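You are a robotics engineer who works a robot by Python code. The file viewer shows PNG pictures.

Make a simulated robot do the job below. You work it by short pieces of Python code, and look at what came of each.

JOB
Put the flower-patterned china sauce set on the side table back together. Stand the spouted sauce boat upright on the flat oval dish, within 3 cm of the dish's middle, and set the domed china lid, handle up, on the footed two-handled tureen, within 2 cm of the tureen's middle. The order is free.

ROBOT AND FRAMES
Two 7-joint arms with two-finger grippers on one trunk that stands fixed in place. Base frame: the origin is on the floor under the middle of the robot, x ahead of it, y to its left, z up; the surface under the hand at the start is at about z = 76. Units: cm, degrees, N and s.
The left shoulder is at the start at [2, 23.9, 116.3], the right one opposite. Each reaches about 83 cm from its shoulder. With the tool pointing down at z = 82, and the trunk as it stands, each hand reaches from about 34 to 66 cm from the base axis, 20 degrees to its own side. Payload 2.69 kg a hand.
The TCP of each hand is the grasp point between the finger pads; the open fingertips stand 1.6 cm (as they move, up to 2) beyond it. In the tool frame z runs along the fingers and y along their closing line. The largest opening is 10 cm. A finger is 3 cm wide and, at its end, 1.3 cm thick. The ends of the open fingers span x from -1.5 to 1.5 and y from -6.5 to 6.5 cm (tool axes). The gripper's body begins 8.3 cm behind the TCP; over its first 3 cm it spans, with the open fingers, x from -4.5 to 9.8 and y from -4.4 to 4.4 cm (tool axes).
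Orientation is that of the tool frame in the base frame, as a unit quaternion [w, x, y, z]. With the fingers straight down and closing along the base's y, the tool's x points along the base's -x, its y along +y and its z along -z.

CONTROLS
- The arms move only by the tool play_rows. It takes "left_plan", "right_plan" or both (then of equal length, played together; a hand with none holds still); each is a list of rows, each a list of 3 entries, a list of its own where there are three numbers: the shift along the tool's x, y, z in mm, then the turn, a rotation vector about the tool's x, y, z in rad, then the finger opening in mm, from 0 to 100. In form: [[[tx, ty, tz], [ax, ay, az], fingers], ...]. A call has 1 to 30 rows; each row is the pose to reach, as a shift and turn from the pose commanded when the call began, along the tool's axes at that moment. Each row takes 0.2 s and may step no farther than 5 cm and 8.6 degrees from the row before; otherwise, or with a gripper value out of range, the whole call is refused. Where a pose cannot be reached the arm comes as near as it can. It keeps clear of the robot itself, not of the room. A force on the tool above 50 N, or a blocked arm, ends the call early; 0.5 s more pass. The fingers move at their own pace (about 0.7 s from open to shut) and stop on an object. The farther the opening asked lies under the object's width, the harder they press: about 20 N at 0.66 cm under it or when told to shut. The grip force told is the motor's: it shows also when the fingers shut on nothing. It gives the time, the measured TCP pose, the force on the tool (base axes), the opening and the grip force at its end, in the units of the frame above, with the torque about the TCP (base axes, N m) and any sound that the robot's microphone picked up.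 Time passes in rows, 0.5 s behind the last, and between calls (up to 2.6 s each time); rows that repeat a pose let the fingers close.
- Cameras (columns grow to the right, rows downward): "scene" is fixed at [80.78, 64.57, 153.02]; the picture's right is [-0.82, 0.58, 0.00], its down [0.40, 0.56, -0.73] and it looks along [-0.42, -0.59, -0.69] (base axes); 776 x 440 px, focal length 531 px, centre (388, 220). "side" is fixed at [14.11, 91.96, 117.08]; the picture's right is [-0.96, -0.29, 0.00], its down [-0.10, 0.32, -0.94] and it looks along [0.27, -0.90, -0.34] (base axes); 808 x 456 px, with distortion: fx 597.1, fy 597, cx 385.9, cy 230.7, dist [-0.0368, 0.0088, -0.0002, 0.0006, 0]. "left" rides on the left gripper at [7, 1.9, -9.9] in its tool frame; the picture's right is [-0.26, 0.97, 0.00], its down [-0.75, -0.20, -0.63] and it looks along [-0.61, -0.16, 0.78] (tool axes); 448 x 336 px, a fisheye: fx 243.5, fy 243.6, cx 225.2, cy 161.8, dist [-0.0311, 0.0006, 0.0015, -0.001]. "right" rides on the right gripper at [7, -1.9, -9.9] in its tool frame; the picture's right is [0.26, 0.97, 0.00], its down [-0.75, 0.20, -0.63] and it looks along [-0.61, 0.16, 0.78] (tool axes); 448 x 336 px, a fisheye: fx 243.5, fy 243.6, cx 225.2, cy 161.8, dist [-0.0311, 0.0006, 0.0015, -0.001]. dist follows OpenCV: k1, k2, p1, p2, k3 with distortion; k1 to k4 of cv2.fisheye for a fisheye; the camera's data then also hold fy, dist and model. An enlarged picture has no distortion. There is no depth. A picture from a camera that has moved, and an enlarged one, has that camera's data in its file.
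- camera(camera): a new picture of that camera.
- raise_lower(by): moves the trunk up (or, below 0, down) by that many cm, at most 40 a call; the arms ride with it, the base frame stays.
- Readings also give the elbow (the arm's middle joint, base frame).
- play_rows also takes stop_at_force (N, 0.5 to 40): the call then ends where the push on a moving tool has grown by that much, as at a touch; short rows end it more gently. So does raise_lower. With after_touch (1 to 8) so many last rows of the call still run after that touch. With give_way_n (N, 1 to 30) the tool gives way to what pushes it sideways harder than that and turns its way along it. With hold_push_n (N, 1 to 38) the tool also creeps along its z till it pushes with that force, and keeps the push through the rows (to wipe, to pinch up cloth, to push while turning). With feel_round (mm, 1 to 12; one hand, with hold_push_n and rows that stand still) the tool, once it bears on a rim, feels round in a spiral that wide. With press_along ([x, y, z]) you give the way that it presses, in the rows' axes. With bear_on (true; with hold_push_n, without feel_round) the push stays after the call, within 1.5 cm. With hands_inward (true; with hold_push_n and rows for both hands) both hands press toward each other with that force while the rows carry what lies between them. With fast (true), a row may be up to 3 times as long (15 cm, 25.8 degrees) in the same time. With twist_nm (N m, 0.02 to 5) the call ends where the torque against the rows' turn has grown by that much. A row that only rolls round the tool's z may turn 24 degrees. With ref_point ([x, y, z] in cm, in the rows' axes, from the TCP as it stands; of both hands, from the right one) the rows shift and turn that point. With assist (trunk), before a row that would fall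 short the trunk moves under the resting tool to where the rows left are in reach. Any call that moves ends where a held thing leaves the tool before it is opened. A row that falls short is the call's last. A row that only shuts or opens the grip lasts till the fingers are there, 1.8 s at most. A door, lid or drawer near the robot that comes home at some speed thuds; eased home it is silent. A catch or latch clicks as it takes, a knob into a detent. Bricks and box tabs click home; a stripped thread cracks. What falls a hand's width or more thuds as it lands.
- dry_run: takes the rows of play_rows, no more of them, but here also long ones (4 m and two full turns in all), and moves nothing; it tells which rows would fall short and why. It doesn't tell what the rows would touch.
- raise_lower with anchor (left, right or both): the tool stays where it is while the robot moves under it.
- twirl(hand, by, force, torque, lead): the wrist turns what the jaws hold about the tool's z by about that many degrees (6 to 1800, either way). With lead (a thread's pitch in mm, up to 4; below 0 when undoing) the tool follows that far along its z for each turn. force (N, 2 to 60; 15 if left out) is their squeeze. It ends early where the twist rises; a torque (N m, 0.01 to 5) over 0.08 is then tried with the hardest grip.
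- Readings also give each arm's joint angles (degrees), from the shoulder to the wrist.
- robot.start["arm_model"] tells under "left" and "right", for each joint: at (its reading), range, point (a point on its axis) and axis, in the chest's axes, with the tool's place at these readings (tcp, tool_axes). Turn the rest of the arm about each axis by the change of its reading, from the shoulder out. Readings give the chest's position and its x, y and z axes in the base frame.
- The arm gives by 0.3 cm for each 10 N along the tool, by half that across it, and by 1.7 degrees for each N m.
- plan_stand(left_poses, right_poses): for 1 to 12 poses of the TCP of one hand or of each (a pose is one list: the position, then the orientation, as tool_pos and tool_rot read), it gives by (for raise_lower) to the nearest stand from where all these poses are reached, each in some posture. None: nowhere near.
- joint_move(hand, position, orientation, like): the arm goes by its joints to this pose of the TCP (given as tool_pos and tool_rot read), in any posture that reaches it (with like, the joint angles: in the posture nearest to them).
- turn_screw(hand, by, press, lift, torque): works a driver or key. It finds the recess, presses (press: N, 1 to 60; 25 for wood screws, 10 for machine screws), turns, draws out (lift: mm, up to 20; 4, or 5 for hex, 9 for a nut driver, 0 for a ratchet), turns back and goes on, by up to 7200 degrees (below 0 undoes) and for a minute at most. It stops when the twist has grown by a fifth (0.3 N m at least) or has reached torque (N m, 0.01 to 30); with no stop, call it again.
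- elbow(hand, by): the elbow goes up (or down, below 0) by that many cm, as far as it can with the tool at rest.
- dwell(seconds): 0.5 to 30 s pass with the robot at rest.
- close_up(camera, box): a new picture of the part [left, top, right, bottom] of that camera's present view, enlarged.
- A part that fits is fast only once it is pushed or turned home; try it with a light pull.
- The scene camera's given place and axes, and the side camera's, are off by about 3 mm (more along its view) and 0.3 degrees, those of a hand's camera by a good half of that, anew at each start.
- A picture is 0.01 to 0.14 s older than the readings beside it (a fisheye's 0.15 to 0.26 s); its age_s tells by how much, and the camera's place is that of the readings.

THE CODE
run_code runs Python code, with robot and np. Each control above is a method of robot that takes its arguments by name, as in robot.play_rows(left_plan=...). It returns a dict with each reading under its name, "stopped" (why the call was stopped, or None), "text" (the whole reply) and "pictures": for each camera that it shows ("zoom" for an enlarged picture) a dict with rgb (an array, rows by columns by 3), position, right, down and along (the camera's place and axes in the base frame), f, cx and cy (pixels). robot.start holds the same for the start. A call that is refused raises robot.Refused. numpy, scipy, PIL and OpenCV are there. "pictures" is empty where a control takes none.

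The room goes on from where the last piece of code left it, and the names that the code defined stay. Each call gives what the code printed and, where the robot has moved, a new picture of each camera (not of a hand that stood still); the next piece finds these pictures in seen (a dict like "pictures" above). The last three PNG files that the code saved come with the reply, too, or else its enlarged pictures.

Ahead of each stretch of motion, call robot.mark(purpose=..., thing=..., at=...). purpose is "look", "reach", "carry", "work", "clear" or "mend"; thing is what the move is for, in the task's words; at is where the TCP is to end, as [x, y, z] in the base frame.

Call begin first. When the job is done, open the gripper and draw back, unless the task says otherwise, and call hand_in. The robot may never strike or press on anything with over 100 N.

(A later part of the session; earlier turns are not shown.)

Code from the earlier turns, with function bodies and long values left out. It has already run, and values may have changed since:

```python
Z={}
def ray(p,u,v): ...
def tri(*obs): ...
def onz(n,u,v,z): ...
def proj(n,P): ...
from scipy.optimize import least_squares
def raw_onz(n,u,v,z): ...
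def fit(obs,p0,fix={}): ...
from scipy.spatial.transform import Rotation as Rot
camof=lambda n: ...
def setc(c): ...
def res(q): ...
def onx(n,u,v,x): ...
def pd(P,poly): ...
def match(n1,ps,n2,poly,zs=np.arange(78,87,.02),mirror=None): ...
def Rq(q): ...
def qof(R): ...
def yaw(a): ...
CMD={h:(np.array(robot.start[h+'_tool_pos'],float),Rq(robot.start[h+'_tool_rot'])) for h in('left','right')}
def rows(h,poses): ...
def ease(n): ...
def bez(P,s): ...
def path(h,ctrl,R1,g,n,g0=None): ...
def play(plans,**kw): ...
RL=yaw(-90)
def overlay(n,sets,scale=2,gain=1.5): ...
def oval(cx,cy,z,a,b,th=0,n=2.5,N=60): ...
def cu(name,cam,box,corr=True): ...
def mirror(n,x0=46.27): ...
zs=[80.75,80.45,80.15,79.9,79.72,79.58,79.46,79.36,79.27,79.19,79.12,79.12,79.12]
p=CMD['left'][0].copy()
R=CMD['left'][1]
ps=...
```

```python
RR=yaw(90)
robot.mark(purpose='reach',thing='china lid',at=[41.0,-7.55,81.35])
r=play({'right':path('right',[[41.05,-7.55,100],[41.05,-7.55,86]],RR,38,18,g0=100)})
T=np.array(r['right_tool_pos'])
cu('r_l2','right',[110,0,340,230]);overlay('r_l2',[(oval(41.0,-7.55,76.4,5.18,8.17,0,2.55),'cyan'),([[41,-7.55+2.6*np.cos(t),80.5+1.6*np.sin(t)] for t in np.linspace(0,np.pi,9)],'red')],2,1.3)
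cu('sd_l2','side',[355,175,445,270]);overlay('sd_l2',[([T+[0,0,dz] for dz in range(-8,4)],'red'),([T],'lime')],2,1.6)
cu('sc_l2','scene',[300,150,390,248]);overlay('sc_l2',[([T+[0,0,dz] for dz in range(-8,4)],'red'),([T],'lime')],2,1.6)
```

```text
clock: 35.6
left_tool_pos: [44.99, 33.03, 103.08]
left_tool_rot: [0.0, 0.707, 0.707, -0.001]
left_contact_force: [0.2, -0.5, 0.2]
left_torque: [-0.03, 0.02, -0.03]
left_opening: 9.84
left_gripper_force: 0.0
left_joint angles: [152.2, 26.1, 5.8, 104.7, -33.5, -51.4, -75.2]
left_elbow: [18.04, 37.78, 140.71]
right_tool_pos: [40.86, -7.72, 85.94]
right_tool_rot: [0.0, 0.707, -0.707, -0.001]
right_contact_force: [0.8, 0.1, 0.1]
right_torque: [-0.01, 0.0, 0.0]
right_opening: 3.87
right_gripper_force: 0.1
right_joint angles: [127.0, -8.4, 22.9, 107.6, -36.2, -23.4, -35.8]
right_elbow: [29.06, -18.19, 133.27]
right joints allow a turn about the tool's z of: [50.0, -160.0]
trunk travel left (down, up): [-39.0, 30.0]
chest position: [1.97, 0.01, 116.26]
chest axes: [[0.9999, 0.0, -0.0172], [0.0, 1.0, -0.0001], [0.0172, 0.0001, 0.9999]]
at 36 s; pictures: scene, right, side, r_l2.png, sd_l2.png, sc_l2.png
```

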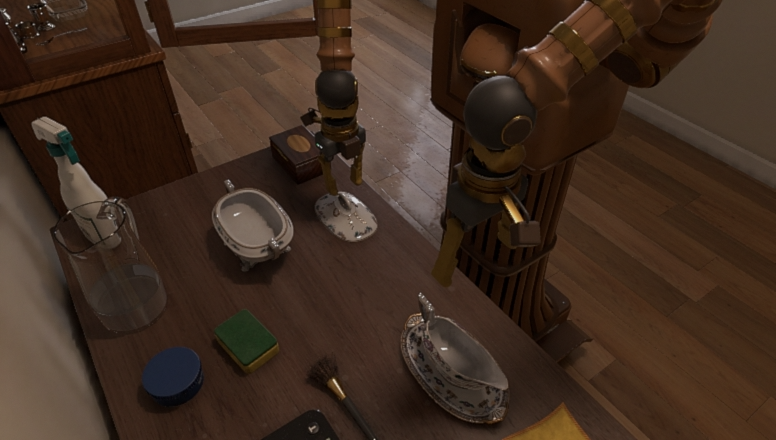

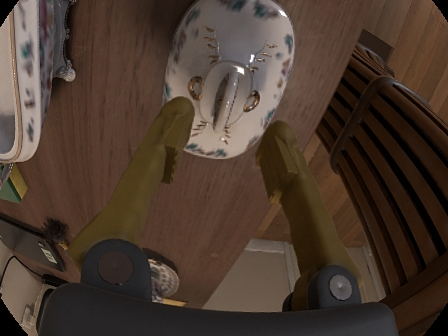

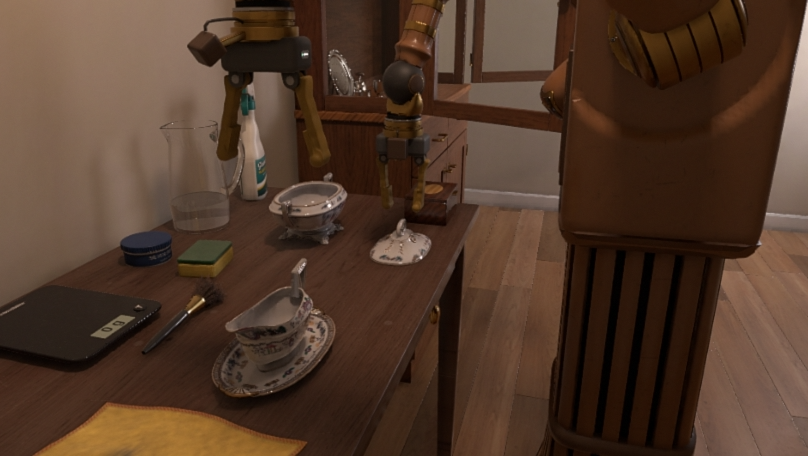

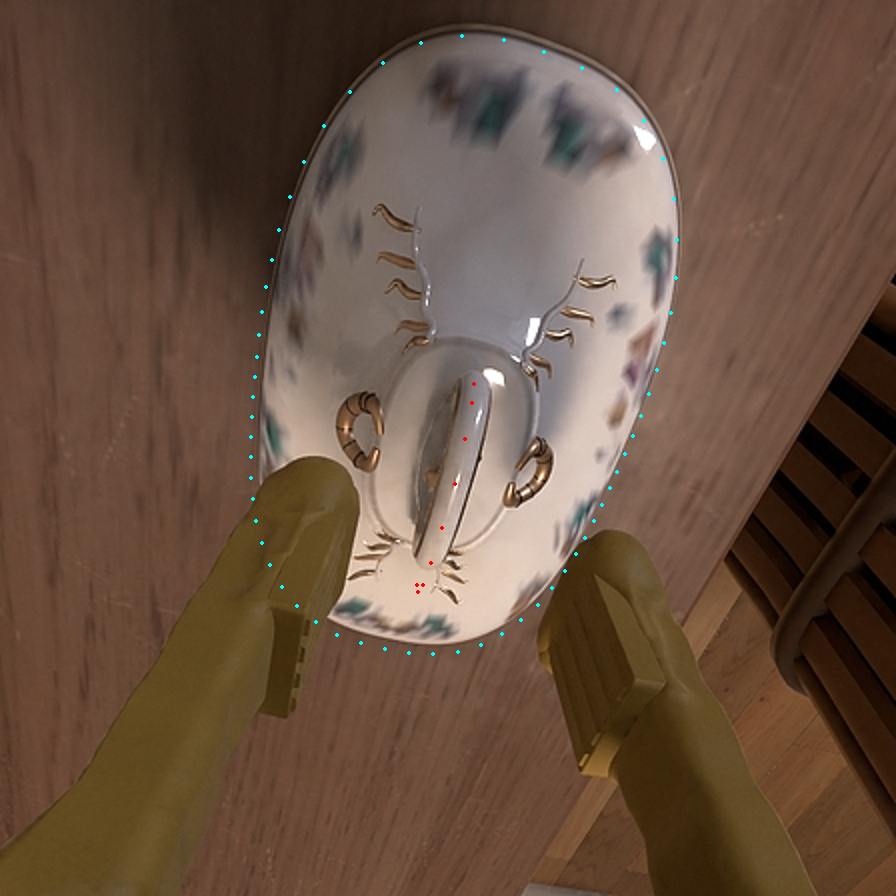

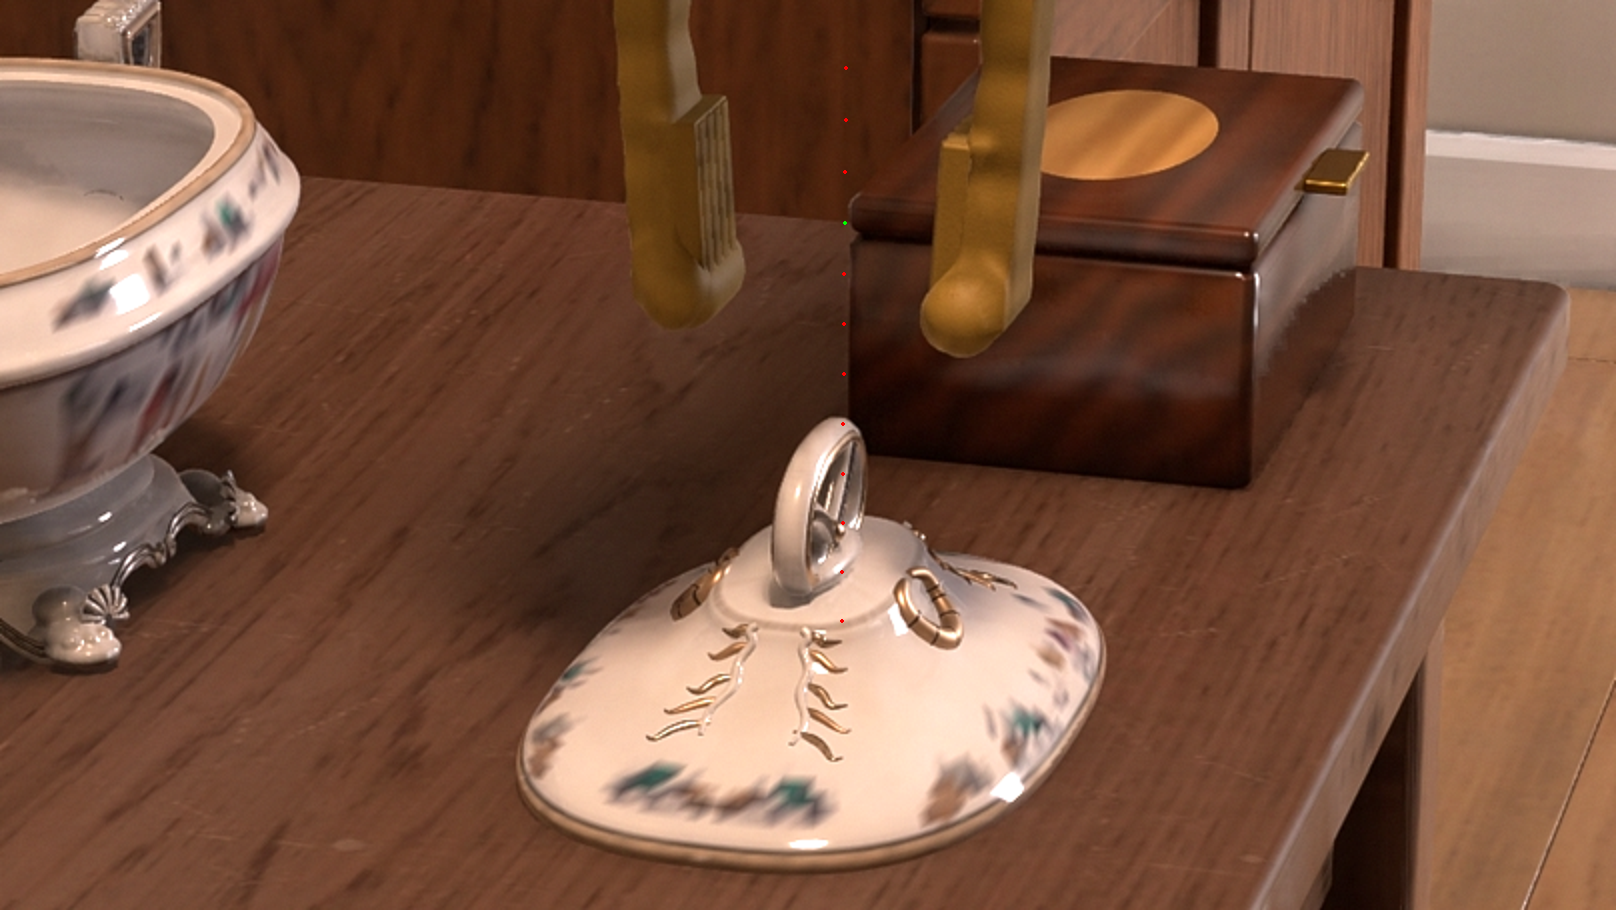

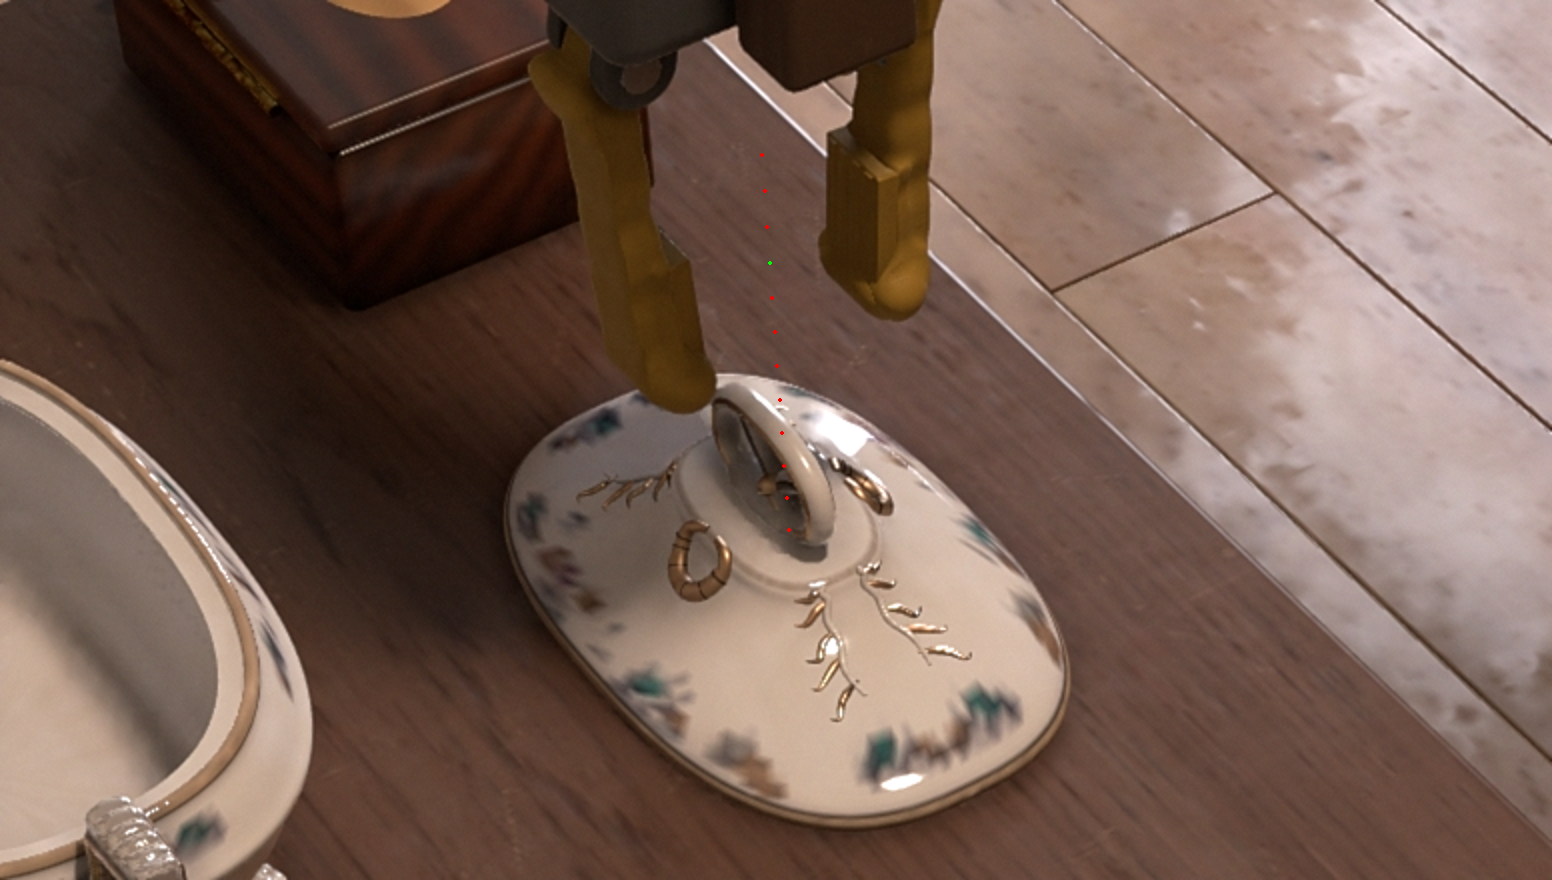

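```python
G=[41.17,-7.55,81.45]
r=play({'right':path('right',[[41.17,-7.55,84],G],RR,28,7,g0=38)},stop_at_force=6)
if not r['stopped']:
    r=play({'right':[(G,RR,g) for g in (18,10,0,0,0)]})
T=np.array(r['right_tool_pos'])
cu('sd_l3','side',[355,175,445,270]);overlay('sd_l3',[([T],'lime')],2,1.6)
cu('r_l3','right',[100,0,350,250]);overlay('r_l3',[(oval(41.0,-7.75,76.4,5.18,8.17,0,2.55),'cyan')],2,1.3)
```

```text
clock: 38.1
left_tool_pos: [45.0, 33.02, 103.08]
left_tool_rot: [0.0, 0.707, 0.707, -0.001]
left_contact_force: [-0.4, 0.3, 0.3]
left_torque: [0.01, 0.04, 0.01]
left_opening: 9.84
left_gripper_force: 0.0
left_joint angles: [152.2, 26.1, 5.8, 104.7, -33.5, -51.4, -75.2]
left_elbow: [18.04, 37.78, 140.71]
right_tool_pos: [40.85, -7.67, 81.22]
right_tool_rot: [-0.002, -0.706, 0.708, -0.002]
right_contact_force: [-0.3, 0.6, 1.0]
right_torque: [0.01, -0.03, 0.03]
right_opening: 2.98
right_gripper_force: 0.0
right_joint angles: [120.4, -12.0, 19.2, 104.1, -37.1, -18.9, -34.4]
right_elbow: [30.49, -16.15, 129.97]
right joints allow a turn about the tool's z of: [50.0, -160.0]
trunk travel left (down, up): [-39.0, 30.0]
chest position: [1.99, 0.0, 116.25]
chest axes: [[0.9998, 0.0, -0.0174], [0.0, 1.0, 0.0], [0.0174, 0.0, 0.9998]]
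clock: 39.9
left_tool_pos: [45.0, 33.02, 103.08]
left_tool_rot: [-0.001, 0.707, 0.707, -0.001]
left_contact_force: [0.0, -0.1, 0.5]
left_mean force: [-0.18, 0.05, -0.33]
left_torque: [0.04, -0.01, 0.02]
left_opening: 9.84
left_gripper_force: 0.1
left_joint angles: [152.2, 26.1, 5.8, 104.7, -33.5, -51.4, -75.2]
left_elbow: [18.04, 37.78, 140.71]
right_tool_pos: [40.89, -7.64, 81.26]
right_tool_rot: [0.0, -0.707, 0.707, -0.001]
right_contact_force: [-0.4, -0.5, -0.5]
right_mean force: [-0.28, -0.23, -0.08]
right_torque: [-0.01, -0.05, 0.01]
right_opening: 0.64
right_gripper_force: 19.9
right_joint angles: [120.3, -11.7, 19.3, 104.1, -37.2, -18.9, -34.8]
right_elbow: [30.6, -16.35, 129.92]
right joints allow a turn about the tool's z of: [50.0, -160.0]
trunk travel left (down, up): [-39.0, 30.0]
chest position: [1.98, 0.0, 116.25]
chest axes: [[0.9999, 0.0, -0.0173], [0.0, 1.0, 0.0], [0.0173, 0.0, 0.9999]]
at 40 s; pictures: scene, right, side, sd_l3.png, r_l3.png
```

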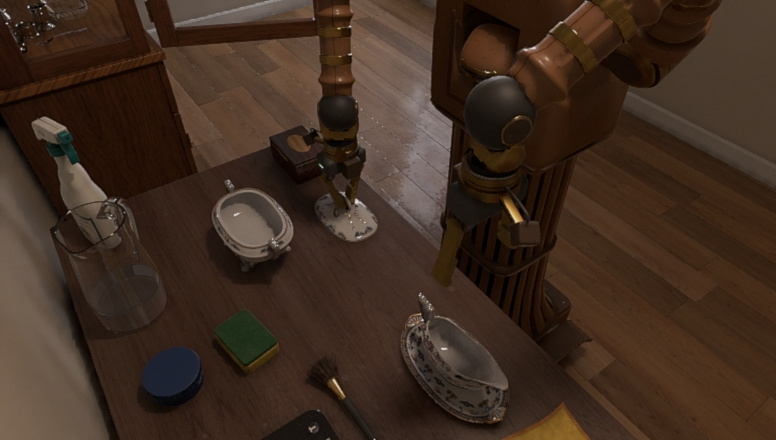

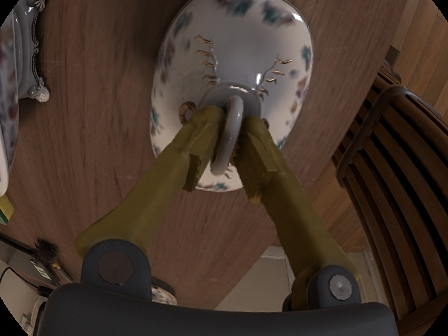

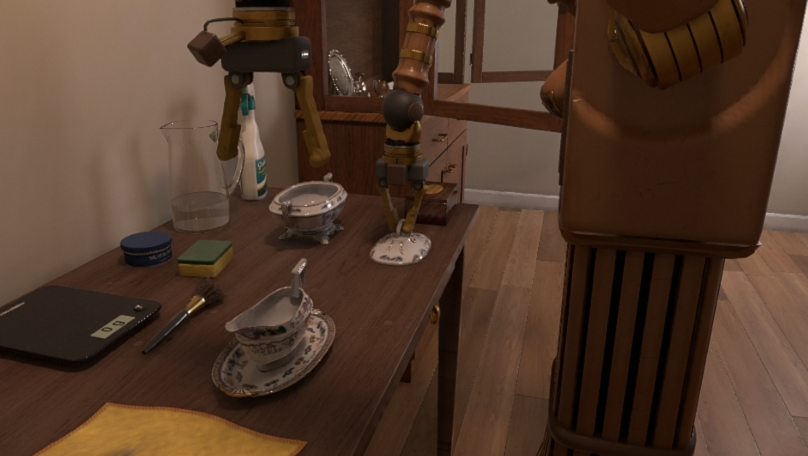

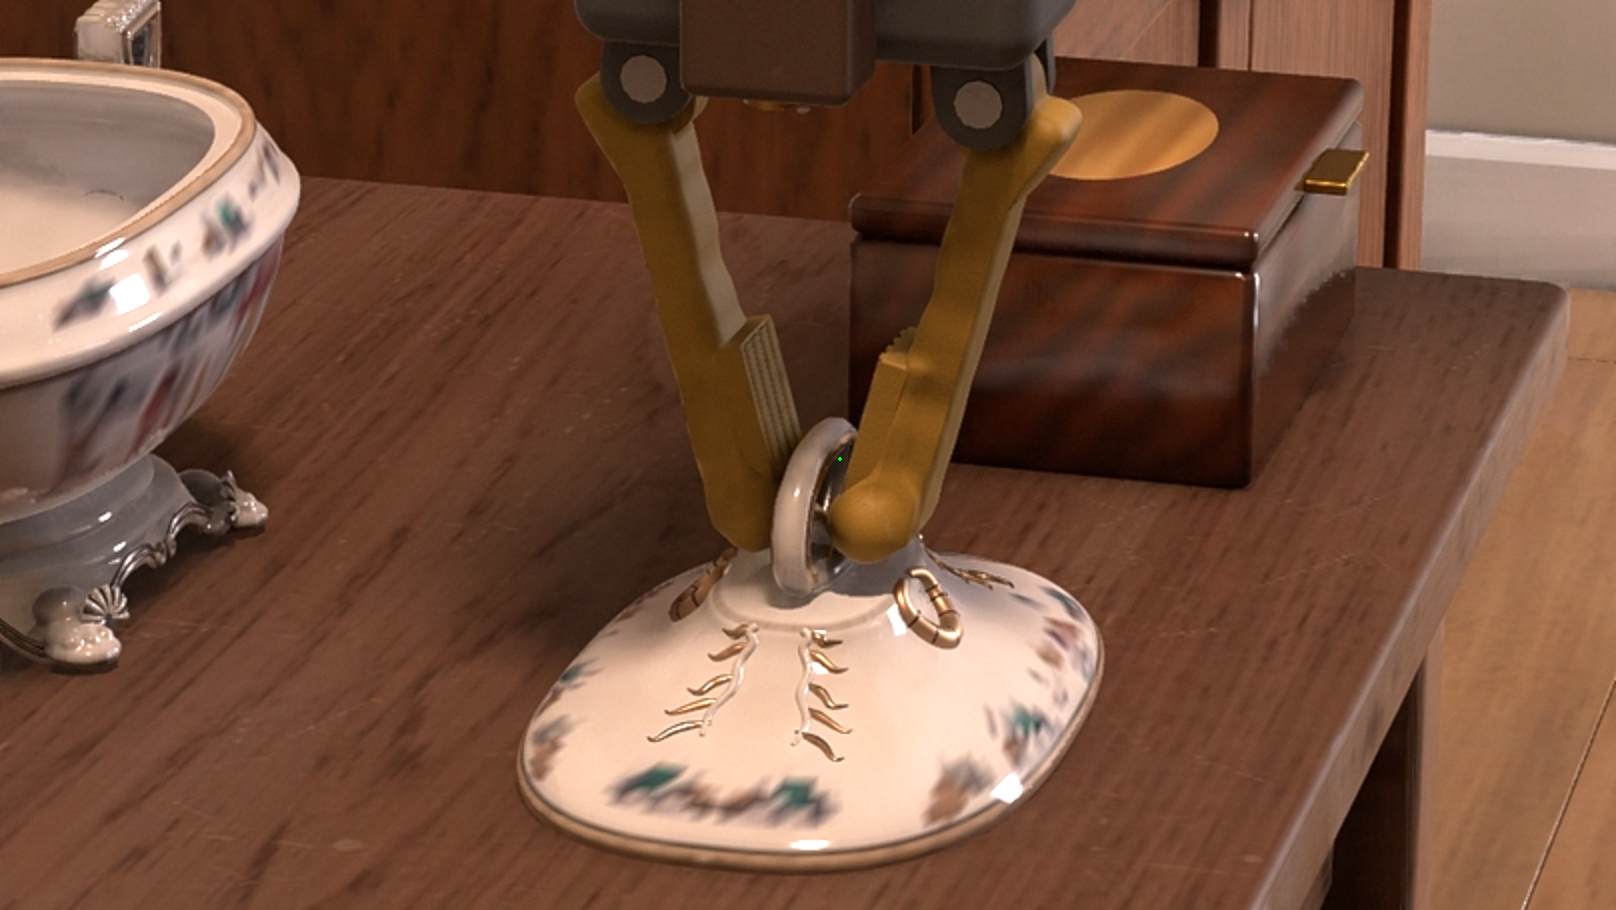

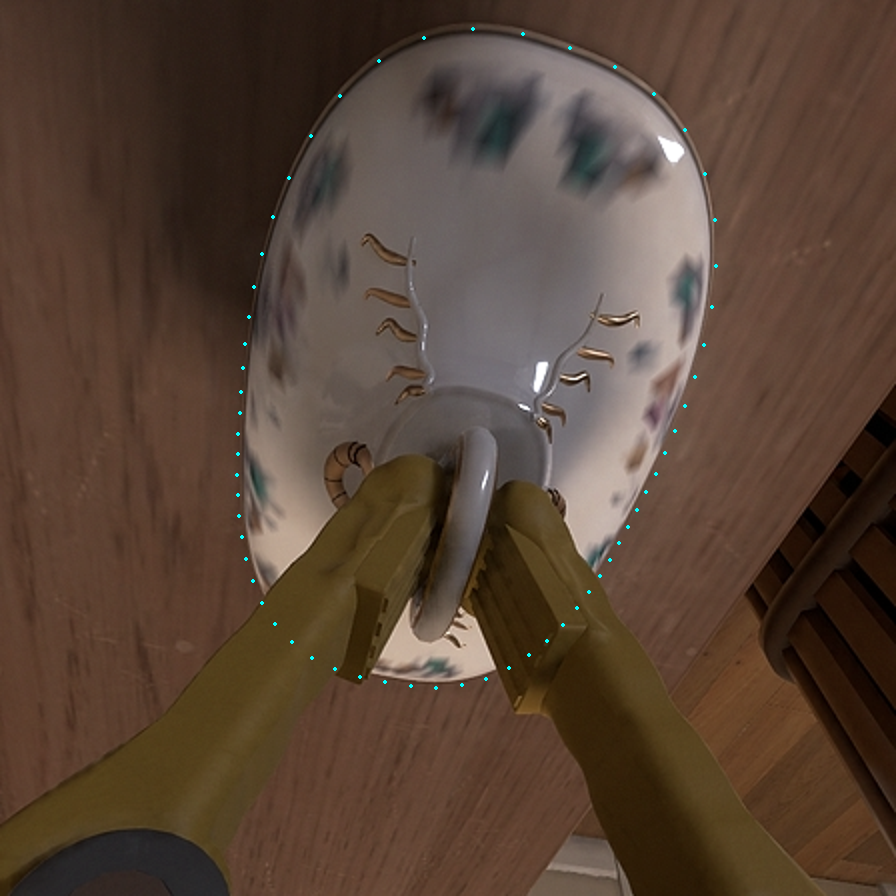

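```python
robot.mark(purpose='carry',thing='china lid',at=[60.0,-9.75,90.1])
T0=T.copy()
r=play({'right':path('right',[[41.17,-7.55,94],[44,-7.9,96],[60.2,-9.65,95.5],[60.2,-9.65,92.4]],RR,0,22)})
T=np.array(r['right_tool_pos']);d=T-T0;print(d)
sets=[(oval(60.27,-9.61,84.81,5.64,8.7,0,2.5),'cyan'),(oval(41.24+d[0],-7.51+d[1],76.35+d[2],5.18,8.17,0,2.55),'red')]
cu('sd_l4','side',[260,150,360,245]);overlay('sd_l4',sets,2,1.4)
cu('sc_l4','scene',[200,165,305,275]);overlay('sc_l4',sets,2,1.6)
cu('r_l4','right',[100,0,350,250]);overlay('r_l4',[(oval(41.0+d[0],-7.75+d[1],76.4+d[2],5.18,8.17,0,2.55),'red'),(oval(60.03,-9.85,84.85,5.64,8.7,0,2.5),'cyan')],2,1.3)
```

```text
clock: 45.2
left_tool_pos: [45.01, 33.02, 103.07]
left_tool_rot: [0.0, 0.707, 0.707, -0.001]
left_contact_force: [-0.5, 0.4, -0.5]
left_torque: [0.02, -0.02, 0.02]
left_opening: 9.84
left_gripper_force: 0.1
left_joint angles: [152.2, 26.1, 5.8, 104.8, -33.5, -51.4, -75.2]
left_elbow: [18.04, 37.78, 140.71]
right_tool_pos: [59.98, -9.74, 92.18]
right_tool_rot: [-0.001, 0.709, -0.705, -0.001]
right_contact_force: [0.9, 0.3, -2.2]
right_torque: [0.02, -0.01, -0.03]
right_opening: 0.59
right_gripper_force: 19.6
right_joint angles: [110.9, -1.8, 29.2, 54.7, -30.7, -61.5, -62.0]
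right_elbow: [33.14, -21.42, 125.44]
right joints allow a turn about the tool's z of: [240.0, -110.0]
trunk travel left (down, up): [-39.0, 30.0]
chest position: [2.01, 0.0, 116.25]
chest axes: [[0.9998, 0.0, -0.0175], [0.0, 1.0, 0.0], [0.0175, 0.0, 0.9998]]
[19.09 -2.1  10.92]
at 45 s; pictures: scene, right, side, sd_l4.png, sc_l4.png, r_l4.png
```

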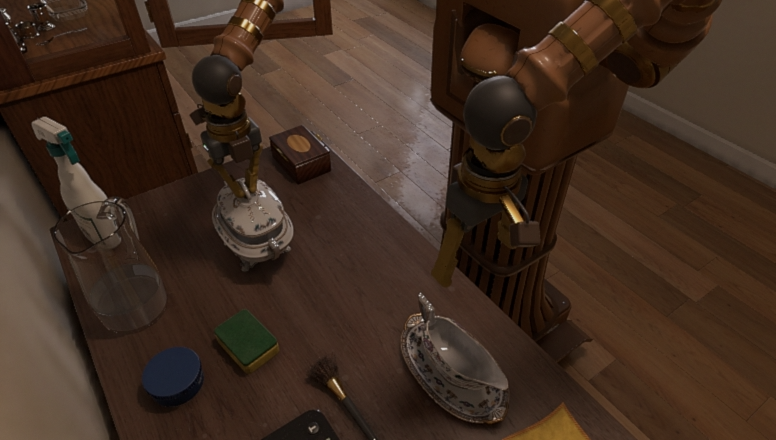

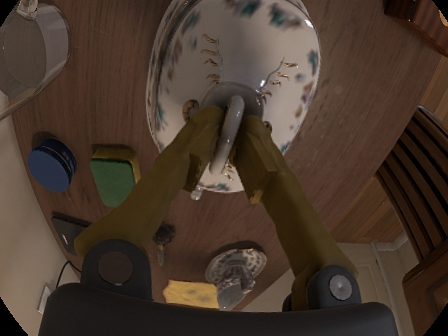

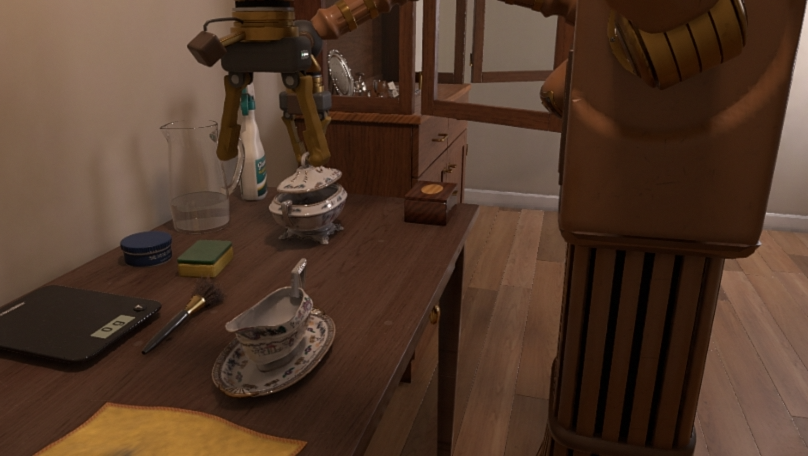

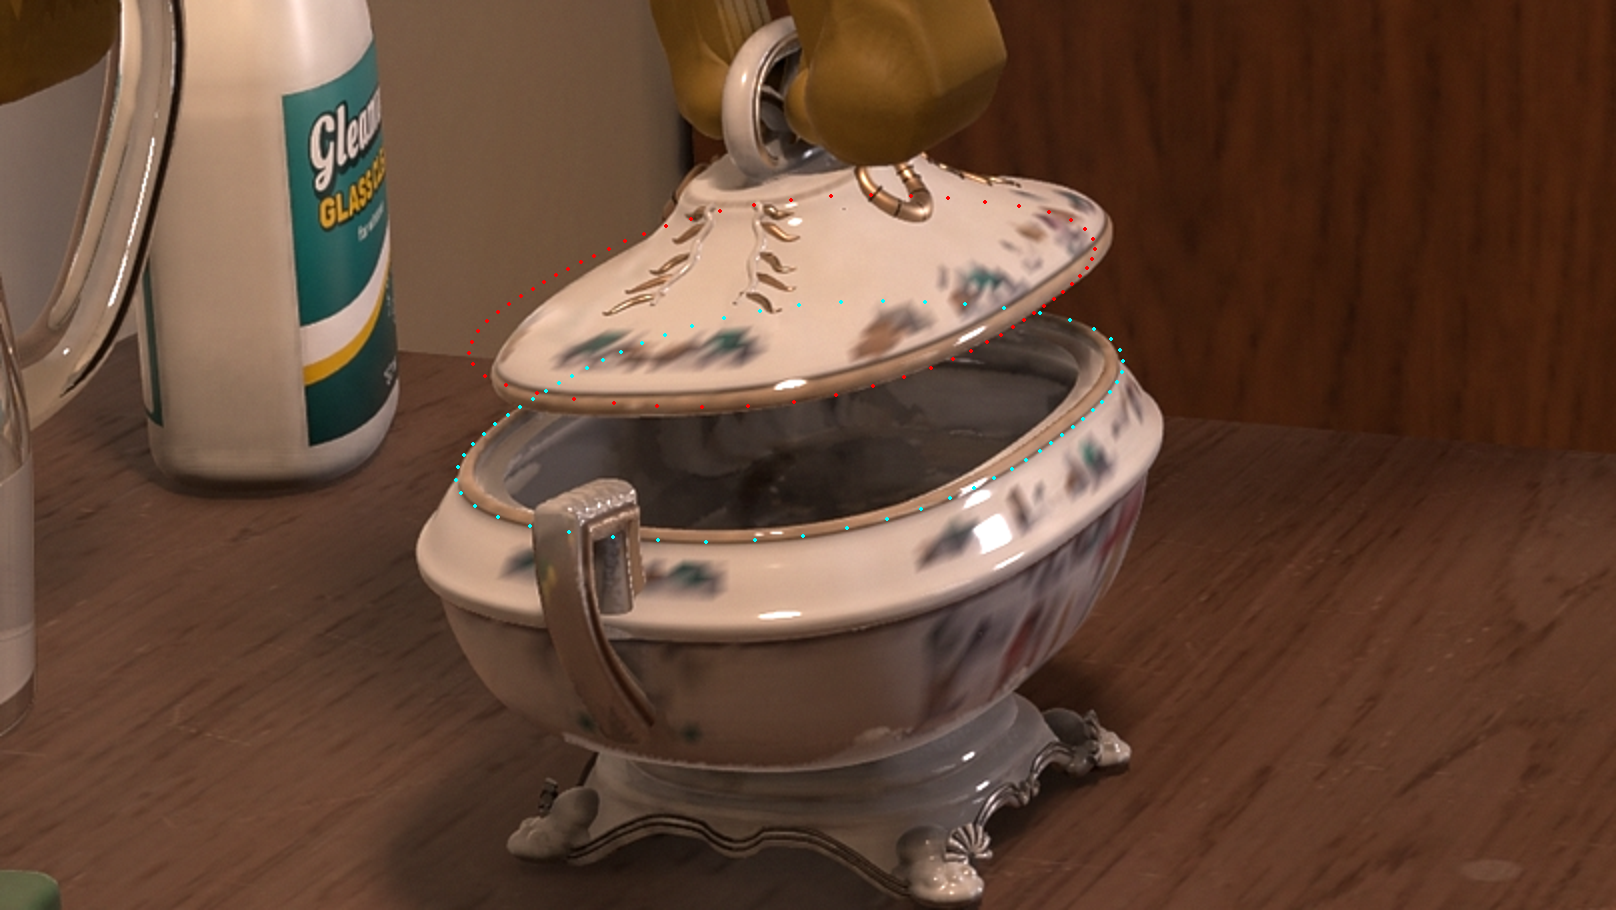

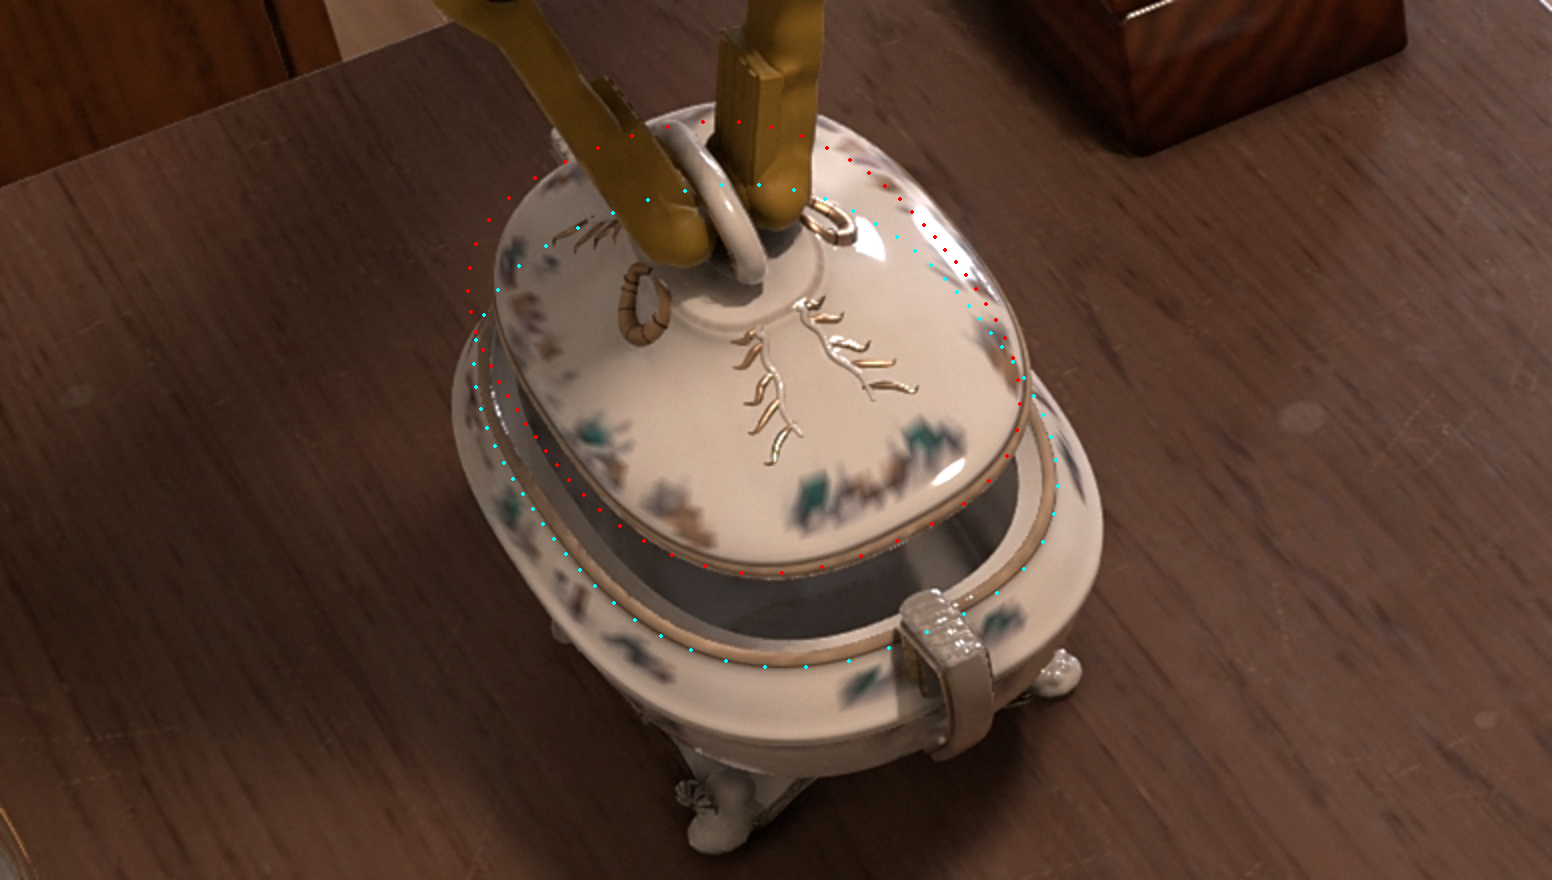

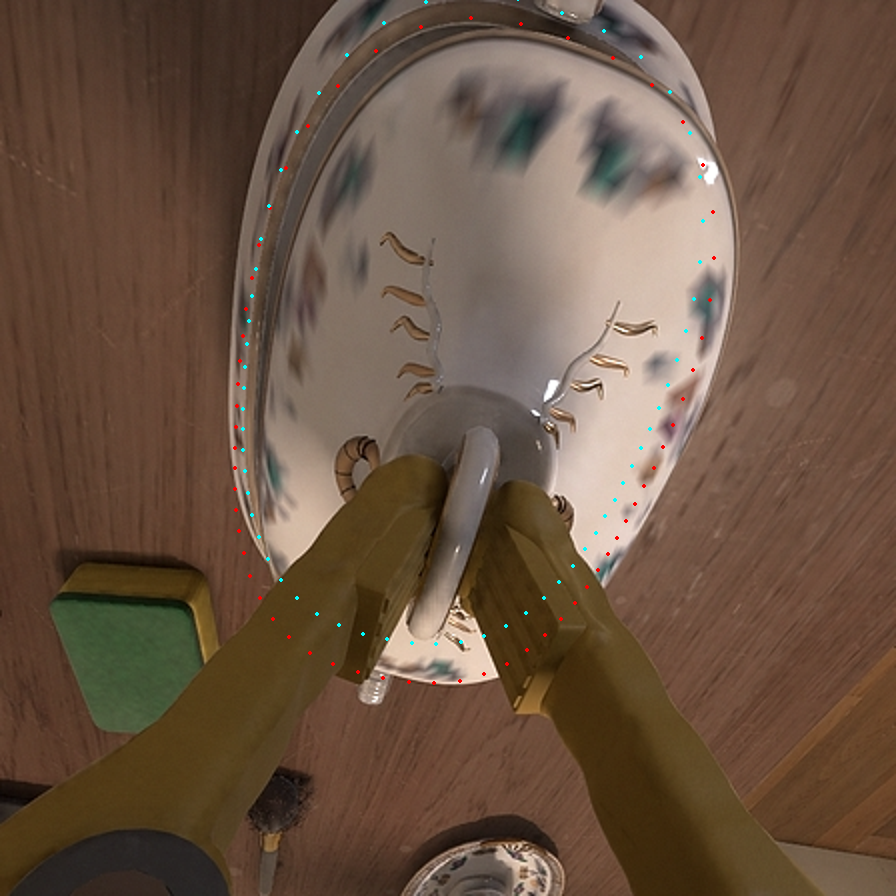

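```python
fx=[((970,655),(840,758),(917,388),(779,311)),((832,719),(647,738),(765,463),(603,313)),((880,750),(658,776),(812,493),(612,342)),((978,700),(797,793),(918,438),(731,342)),((864,694),(702,735),(802,435),(660,303)),((930,665),(790,744),(874,401),(734,303))]
X=[tri(('sc_l2',a[0]/2,a[1]/2),('sd_l2',b[0]/2,b[1]/2))[0] for a,b,_,_ in fx];print(np.array(X))
hf=[((362,240),(381,238),77.4),((638,316),(656,327),77.4),((497,132),(520,142),76.9),((578,163),(604,170),76.9),((685,295),(706,305),76.8),((260,487),(275,484),76.8),((465,643),(469,647),77.4),((412,237),(433,239),77.5),((601,294),(619,302),77.5)]
XH=[raw_onz('r_l3',a[0]/2,a[1]/2,z) for a,b,z in hf]
c0=np.array([41.24,-7.51,76.0]);c1=np.array([41.0,-7.75,76.0])
def res(q):
    R=Rot.from_rotvec(np.radians(q[3:]));out=[]
    for x,(_,_,a,b) in zip(X,fx):
        y=R.apply(x-c0)+c0+q[:3]
        for n,uv in(('sc_l4',a),('sd_l4',b)):
            o,dd=ray(Z[n],uv[0]/2,uv[1]/2);out+=list((y-o)-dd*((y-o)@dd))
    for x,(_,b,_) in zip(XH,hf):
        y=R.apply(x-c1)+c1+q[:3];o,dd=ray(Z['r_l4'],b[0]/2,b[1]/2);out+=list((y-o)-dd*((y-o)@dd))
    return out
s=least_squares(res,np.r_[d,0,0,0]);print(s.x.round(2),np.sqrt(np.mean(s.fun**2)));LQ=s.x
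```

```text
[[39.39 -2.29 77.35]
 [43.09 -2.32 77.34]
 [42.55 -1.16 77.05]
 [39.89 -1.22 77.03]
 [42.1  -2.53 77.42]
 [40.38 -2.43 77.46]]
[18.63 -2.05 11.06 -1.05  4.32 -0.83] 0.03826184429192911
at 45 s; pictures: none, as the robot has not moved
```

```python
Ri=Rot.from_rotvec(np.radians(LQ[3:])).inv()
rel=Ri.apply(T-(c1+LQ[:3]));off=CMD['right'][0]-T
tgt=np.array([60.03,-9.85,84.8])+rel+off;print(tgt)
p0,R0=CMD['right'];R1=Ri*R0;rv=(R0.inv()*R1).as_rotvec()
ps=[]
for s_,h in zip([.15,.4,.7,.92,1,1,1,1,1,1,1,1,1,1,1],[2.1,1.85,1.5,1.15,.85,.6,.4,.25,.12,0,-.1,-.2,-.3,-.4,-.5]):
    p=p0+(tgt-p0)*s_;p[2]=tgt[2]+h;ps.append((p,R0*Rot.from_rotvec(rv*s_),0))
r=play({'right':ps},stop_at_force=3.0)
sets=[(oval(60.27,-9.61,84.81,5.64,8.7,0,2.5),'cyan')]
cu('sd_l5','side',[260,150,360,245]);overlay('sd_l5',sets,2,1.4)
cu('sc_l5','scene',[200,165,305,275]);overlay('sc_l5',sets,2,1.6)
cu('r_l5','right',[100,0,350,250]);overlay('r_l5',[],2,1.3)
```

```text
[60.21597741 -9.79467001 90.14769263]
clock: 48.1
left_tool_pos: [44.84, 33.0, 103.03]
left_tool_rot: [-0.001, 0.707, 0.707, -0.001]
left_contact_force: [0.3, 0.1, -0.3]
left_torque: [-0.01, -0.01, -0.03]
left_opening: 9.84
left_gripper_force: 0.0
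left_joint angles: [152.2, 26.0, 5.7, 105.0, -33.6, -51.1, -75.1]
left_elbow: [18.04, 37.55, 140.55]
right_tool_pos: [59.98, -9.91, 90.03]
right_tool_rot: [-0.028, 0.711, -0.703, 0.019]
right_contact_force: [-0.1, 0.8, -1.7]
right_torque: [0.0, 0.0, 0.0]
right_opening: 0.59
right_gripper_force: 19.3
right_joint angles: [111.4, -1.2, 27.5, 60.6, -32.5, -52.5, -60.0]
right_elbow: [33.2, -21.87, 125.65]
right joints allow a turn about the tool's z of: [190.0, -120.0]
trunk travel left (down, up): [-39.0, 30.0]
chest position: [2.0, 0.0, 116.25]
chest axes: [[0.9998, 0.0, -0.0174], [0.0, 1.0, 0.0], [0.0174, 0.0, 0.9998]]
stopped in row 12 (right hand): the force on the tool changed by as much as was asked; the commanded pose now lies on the row's line, as far along as the tool got
at 48 s; pictures: scene, right, side, sd_l5.png, sc_l5.png, r_l5.png
```

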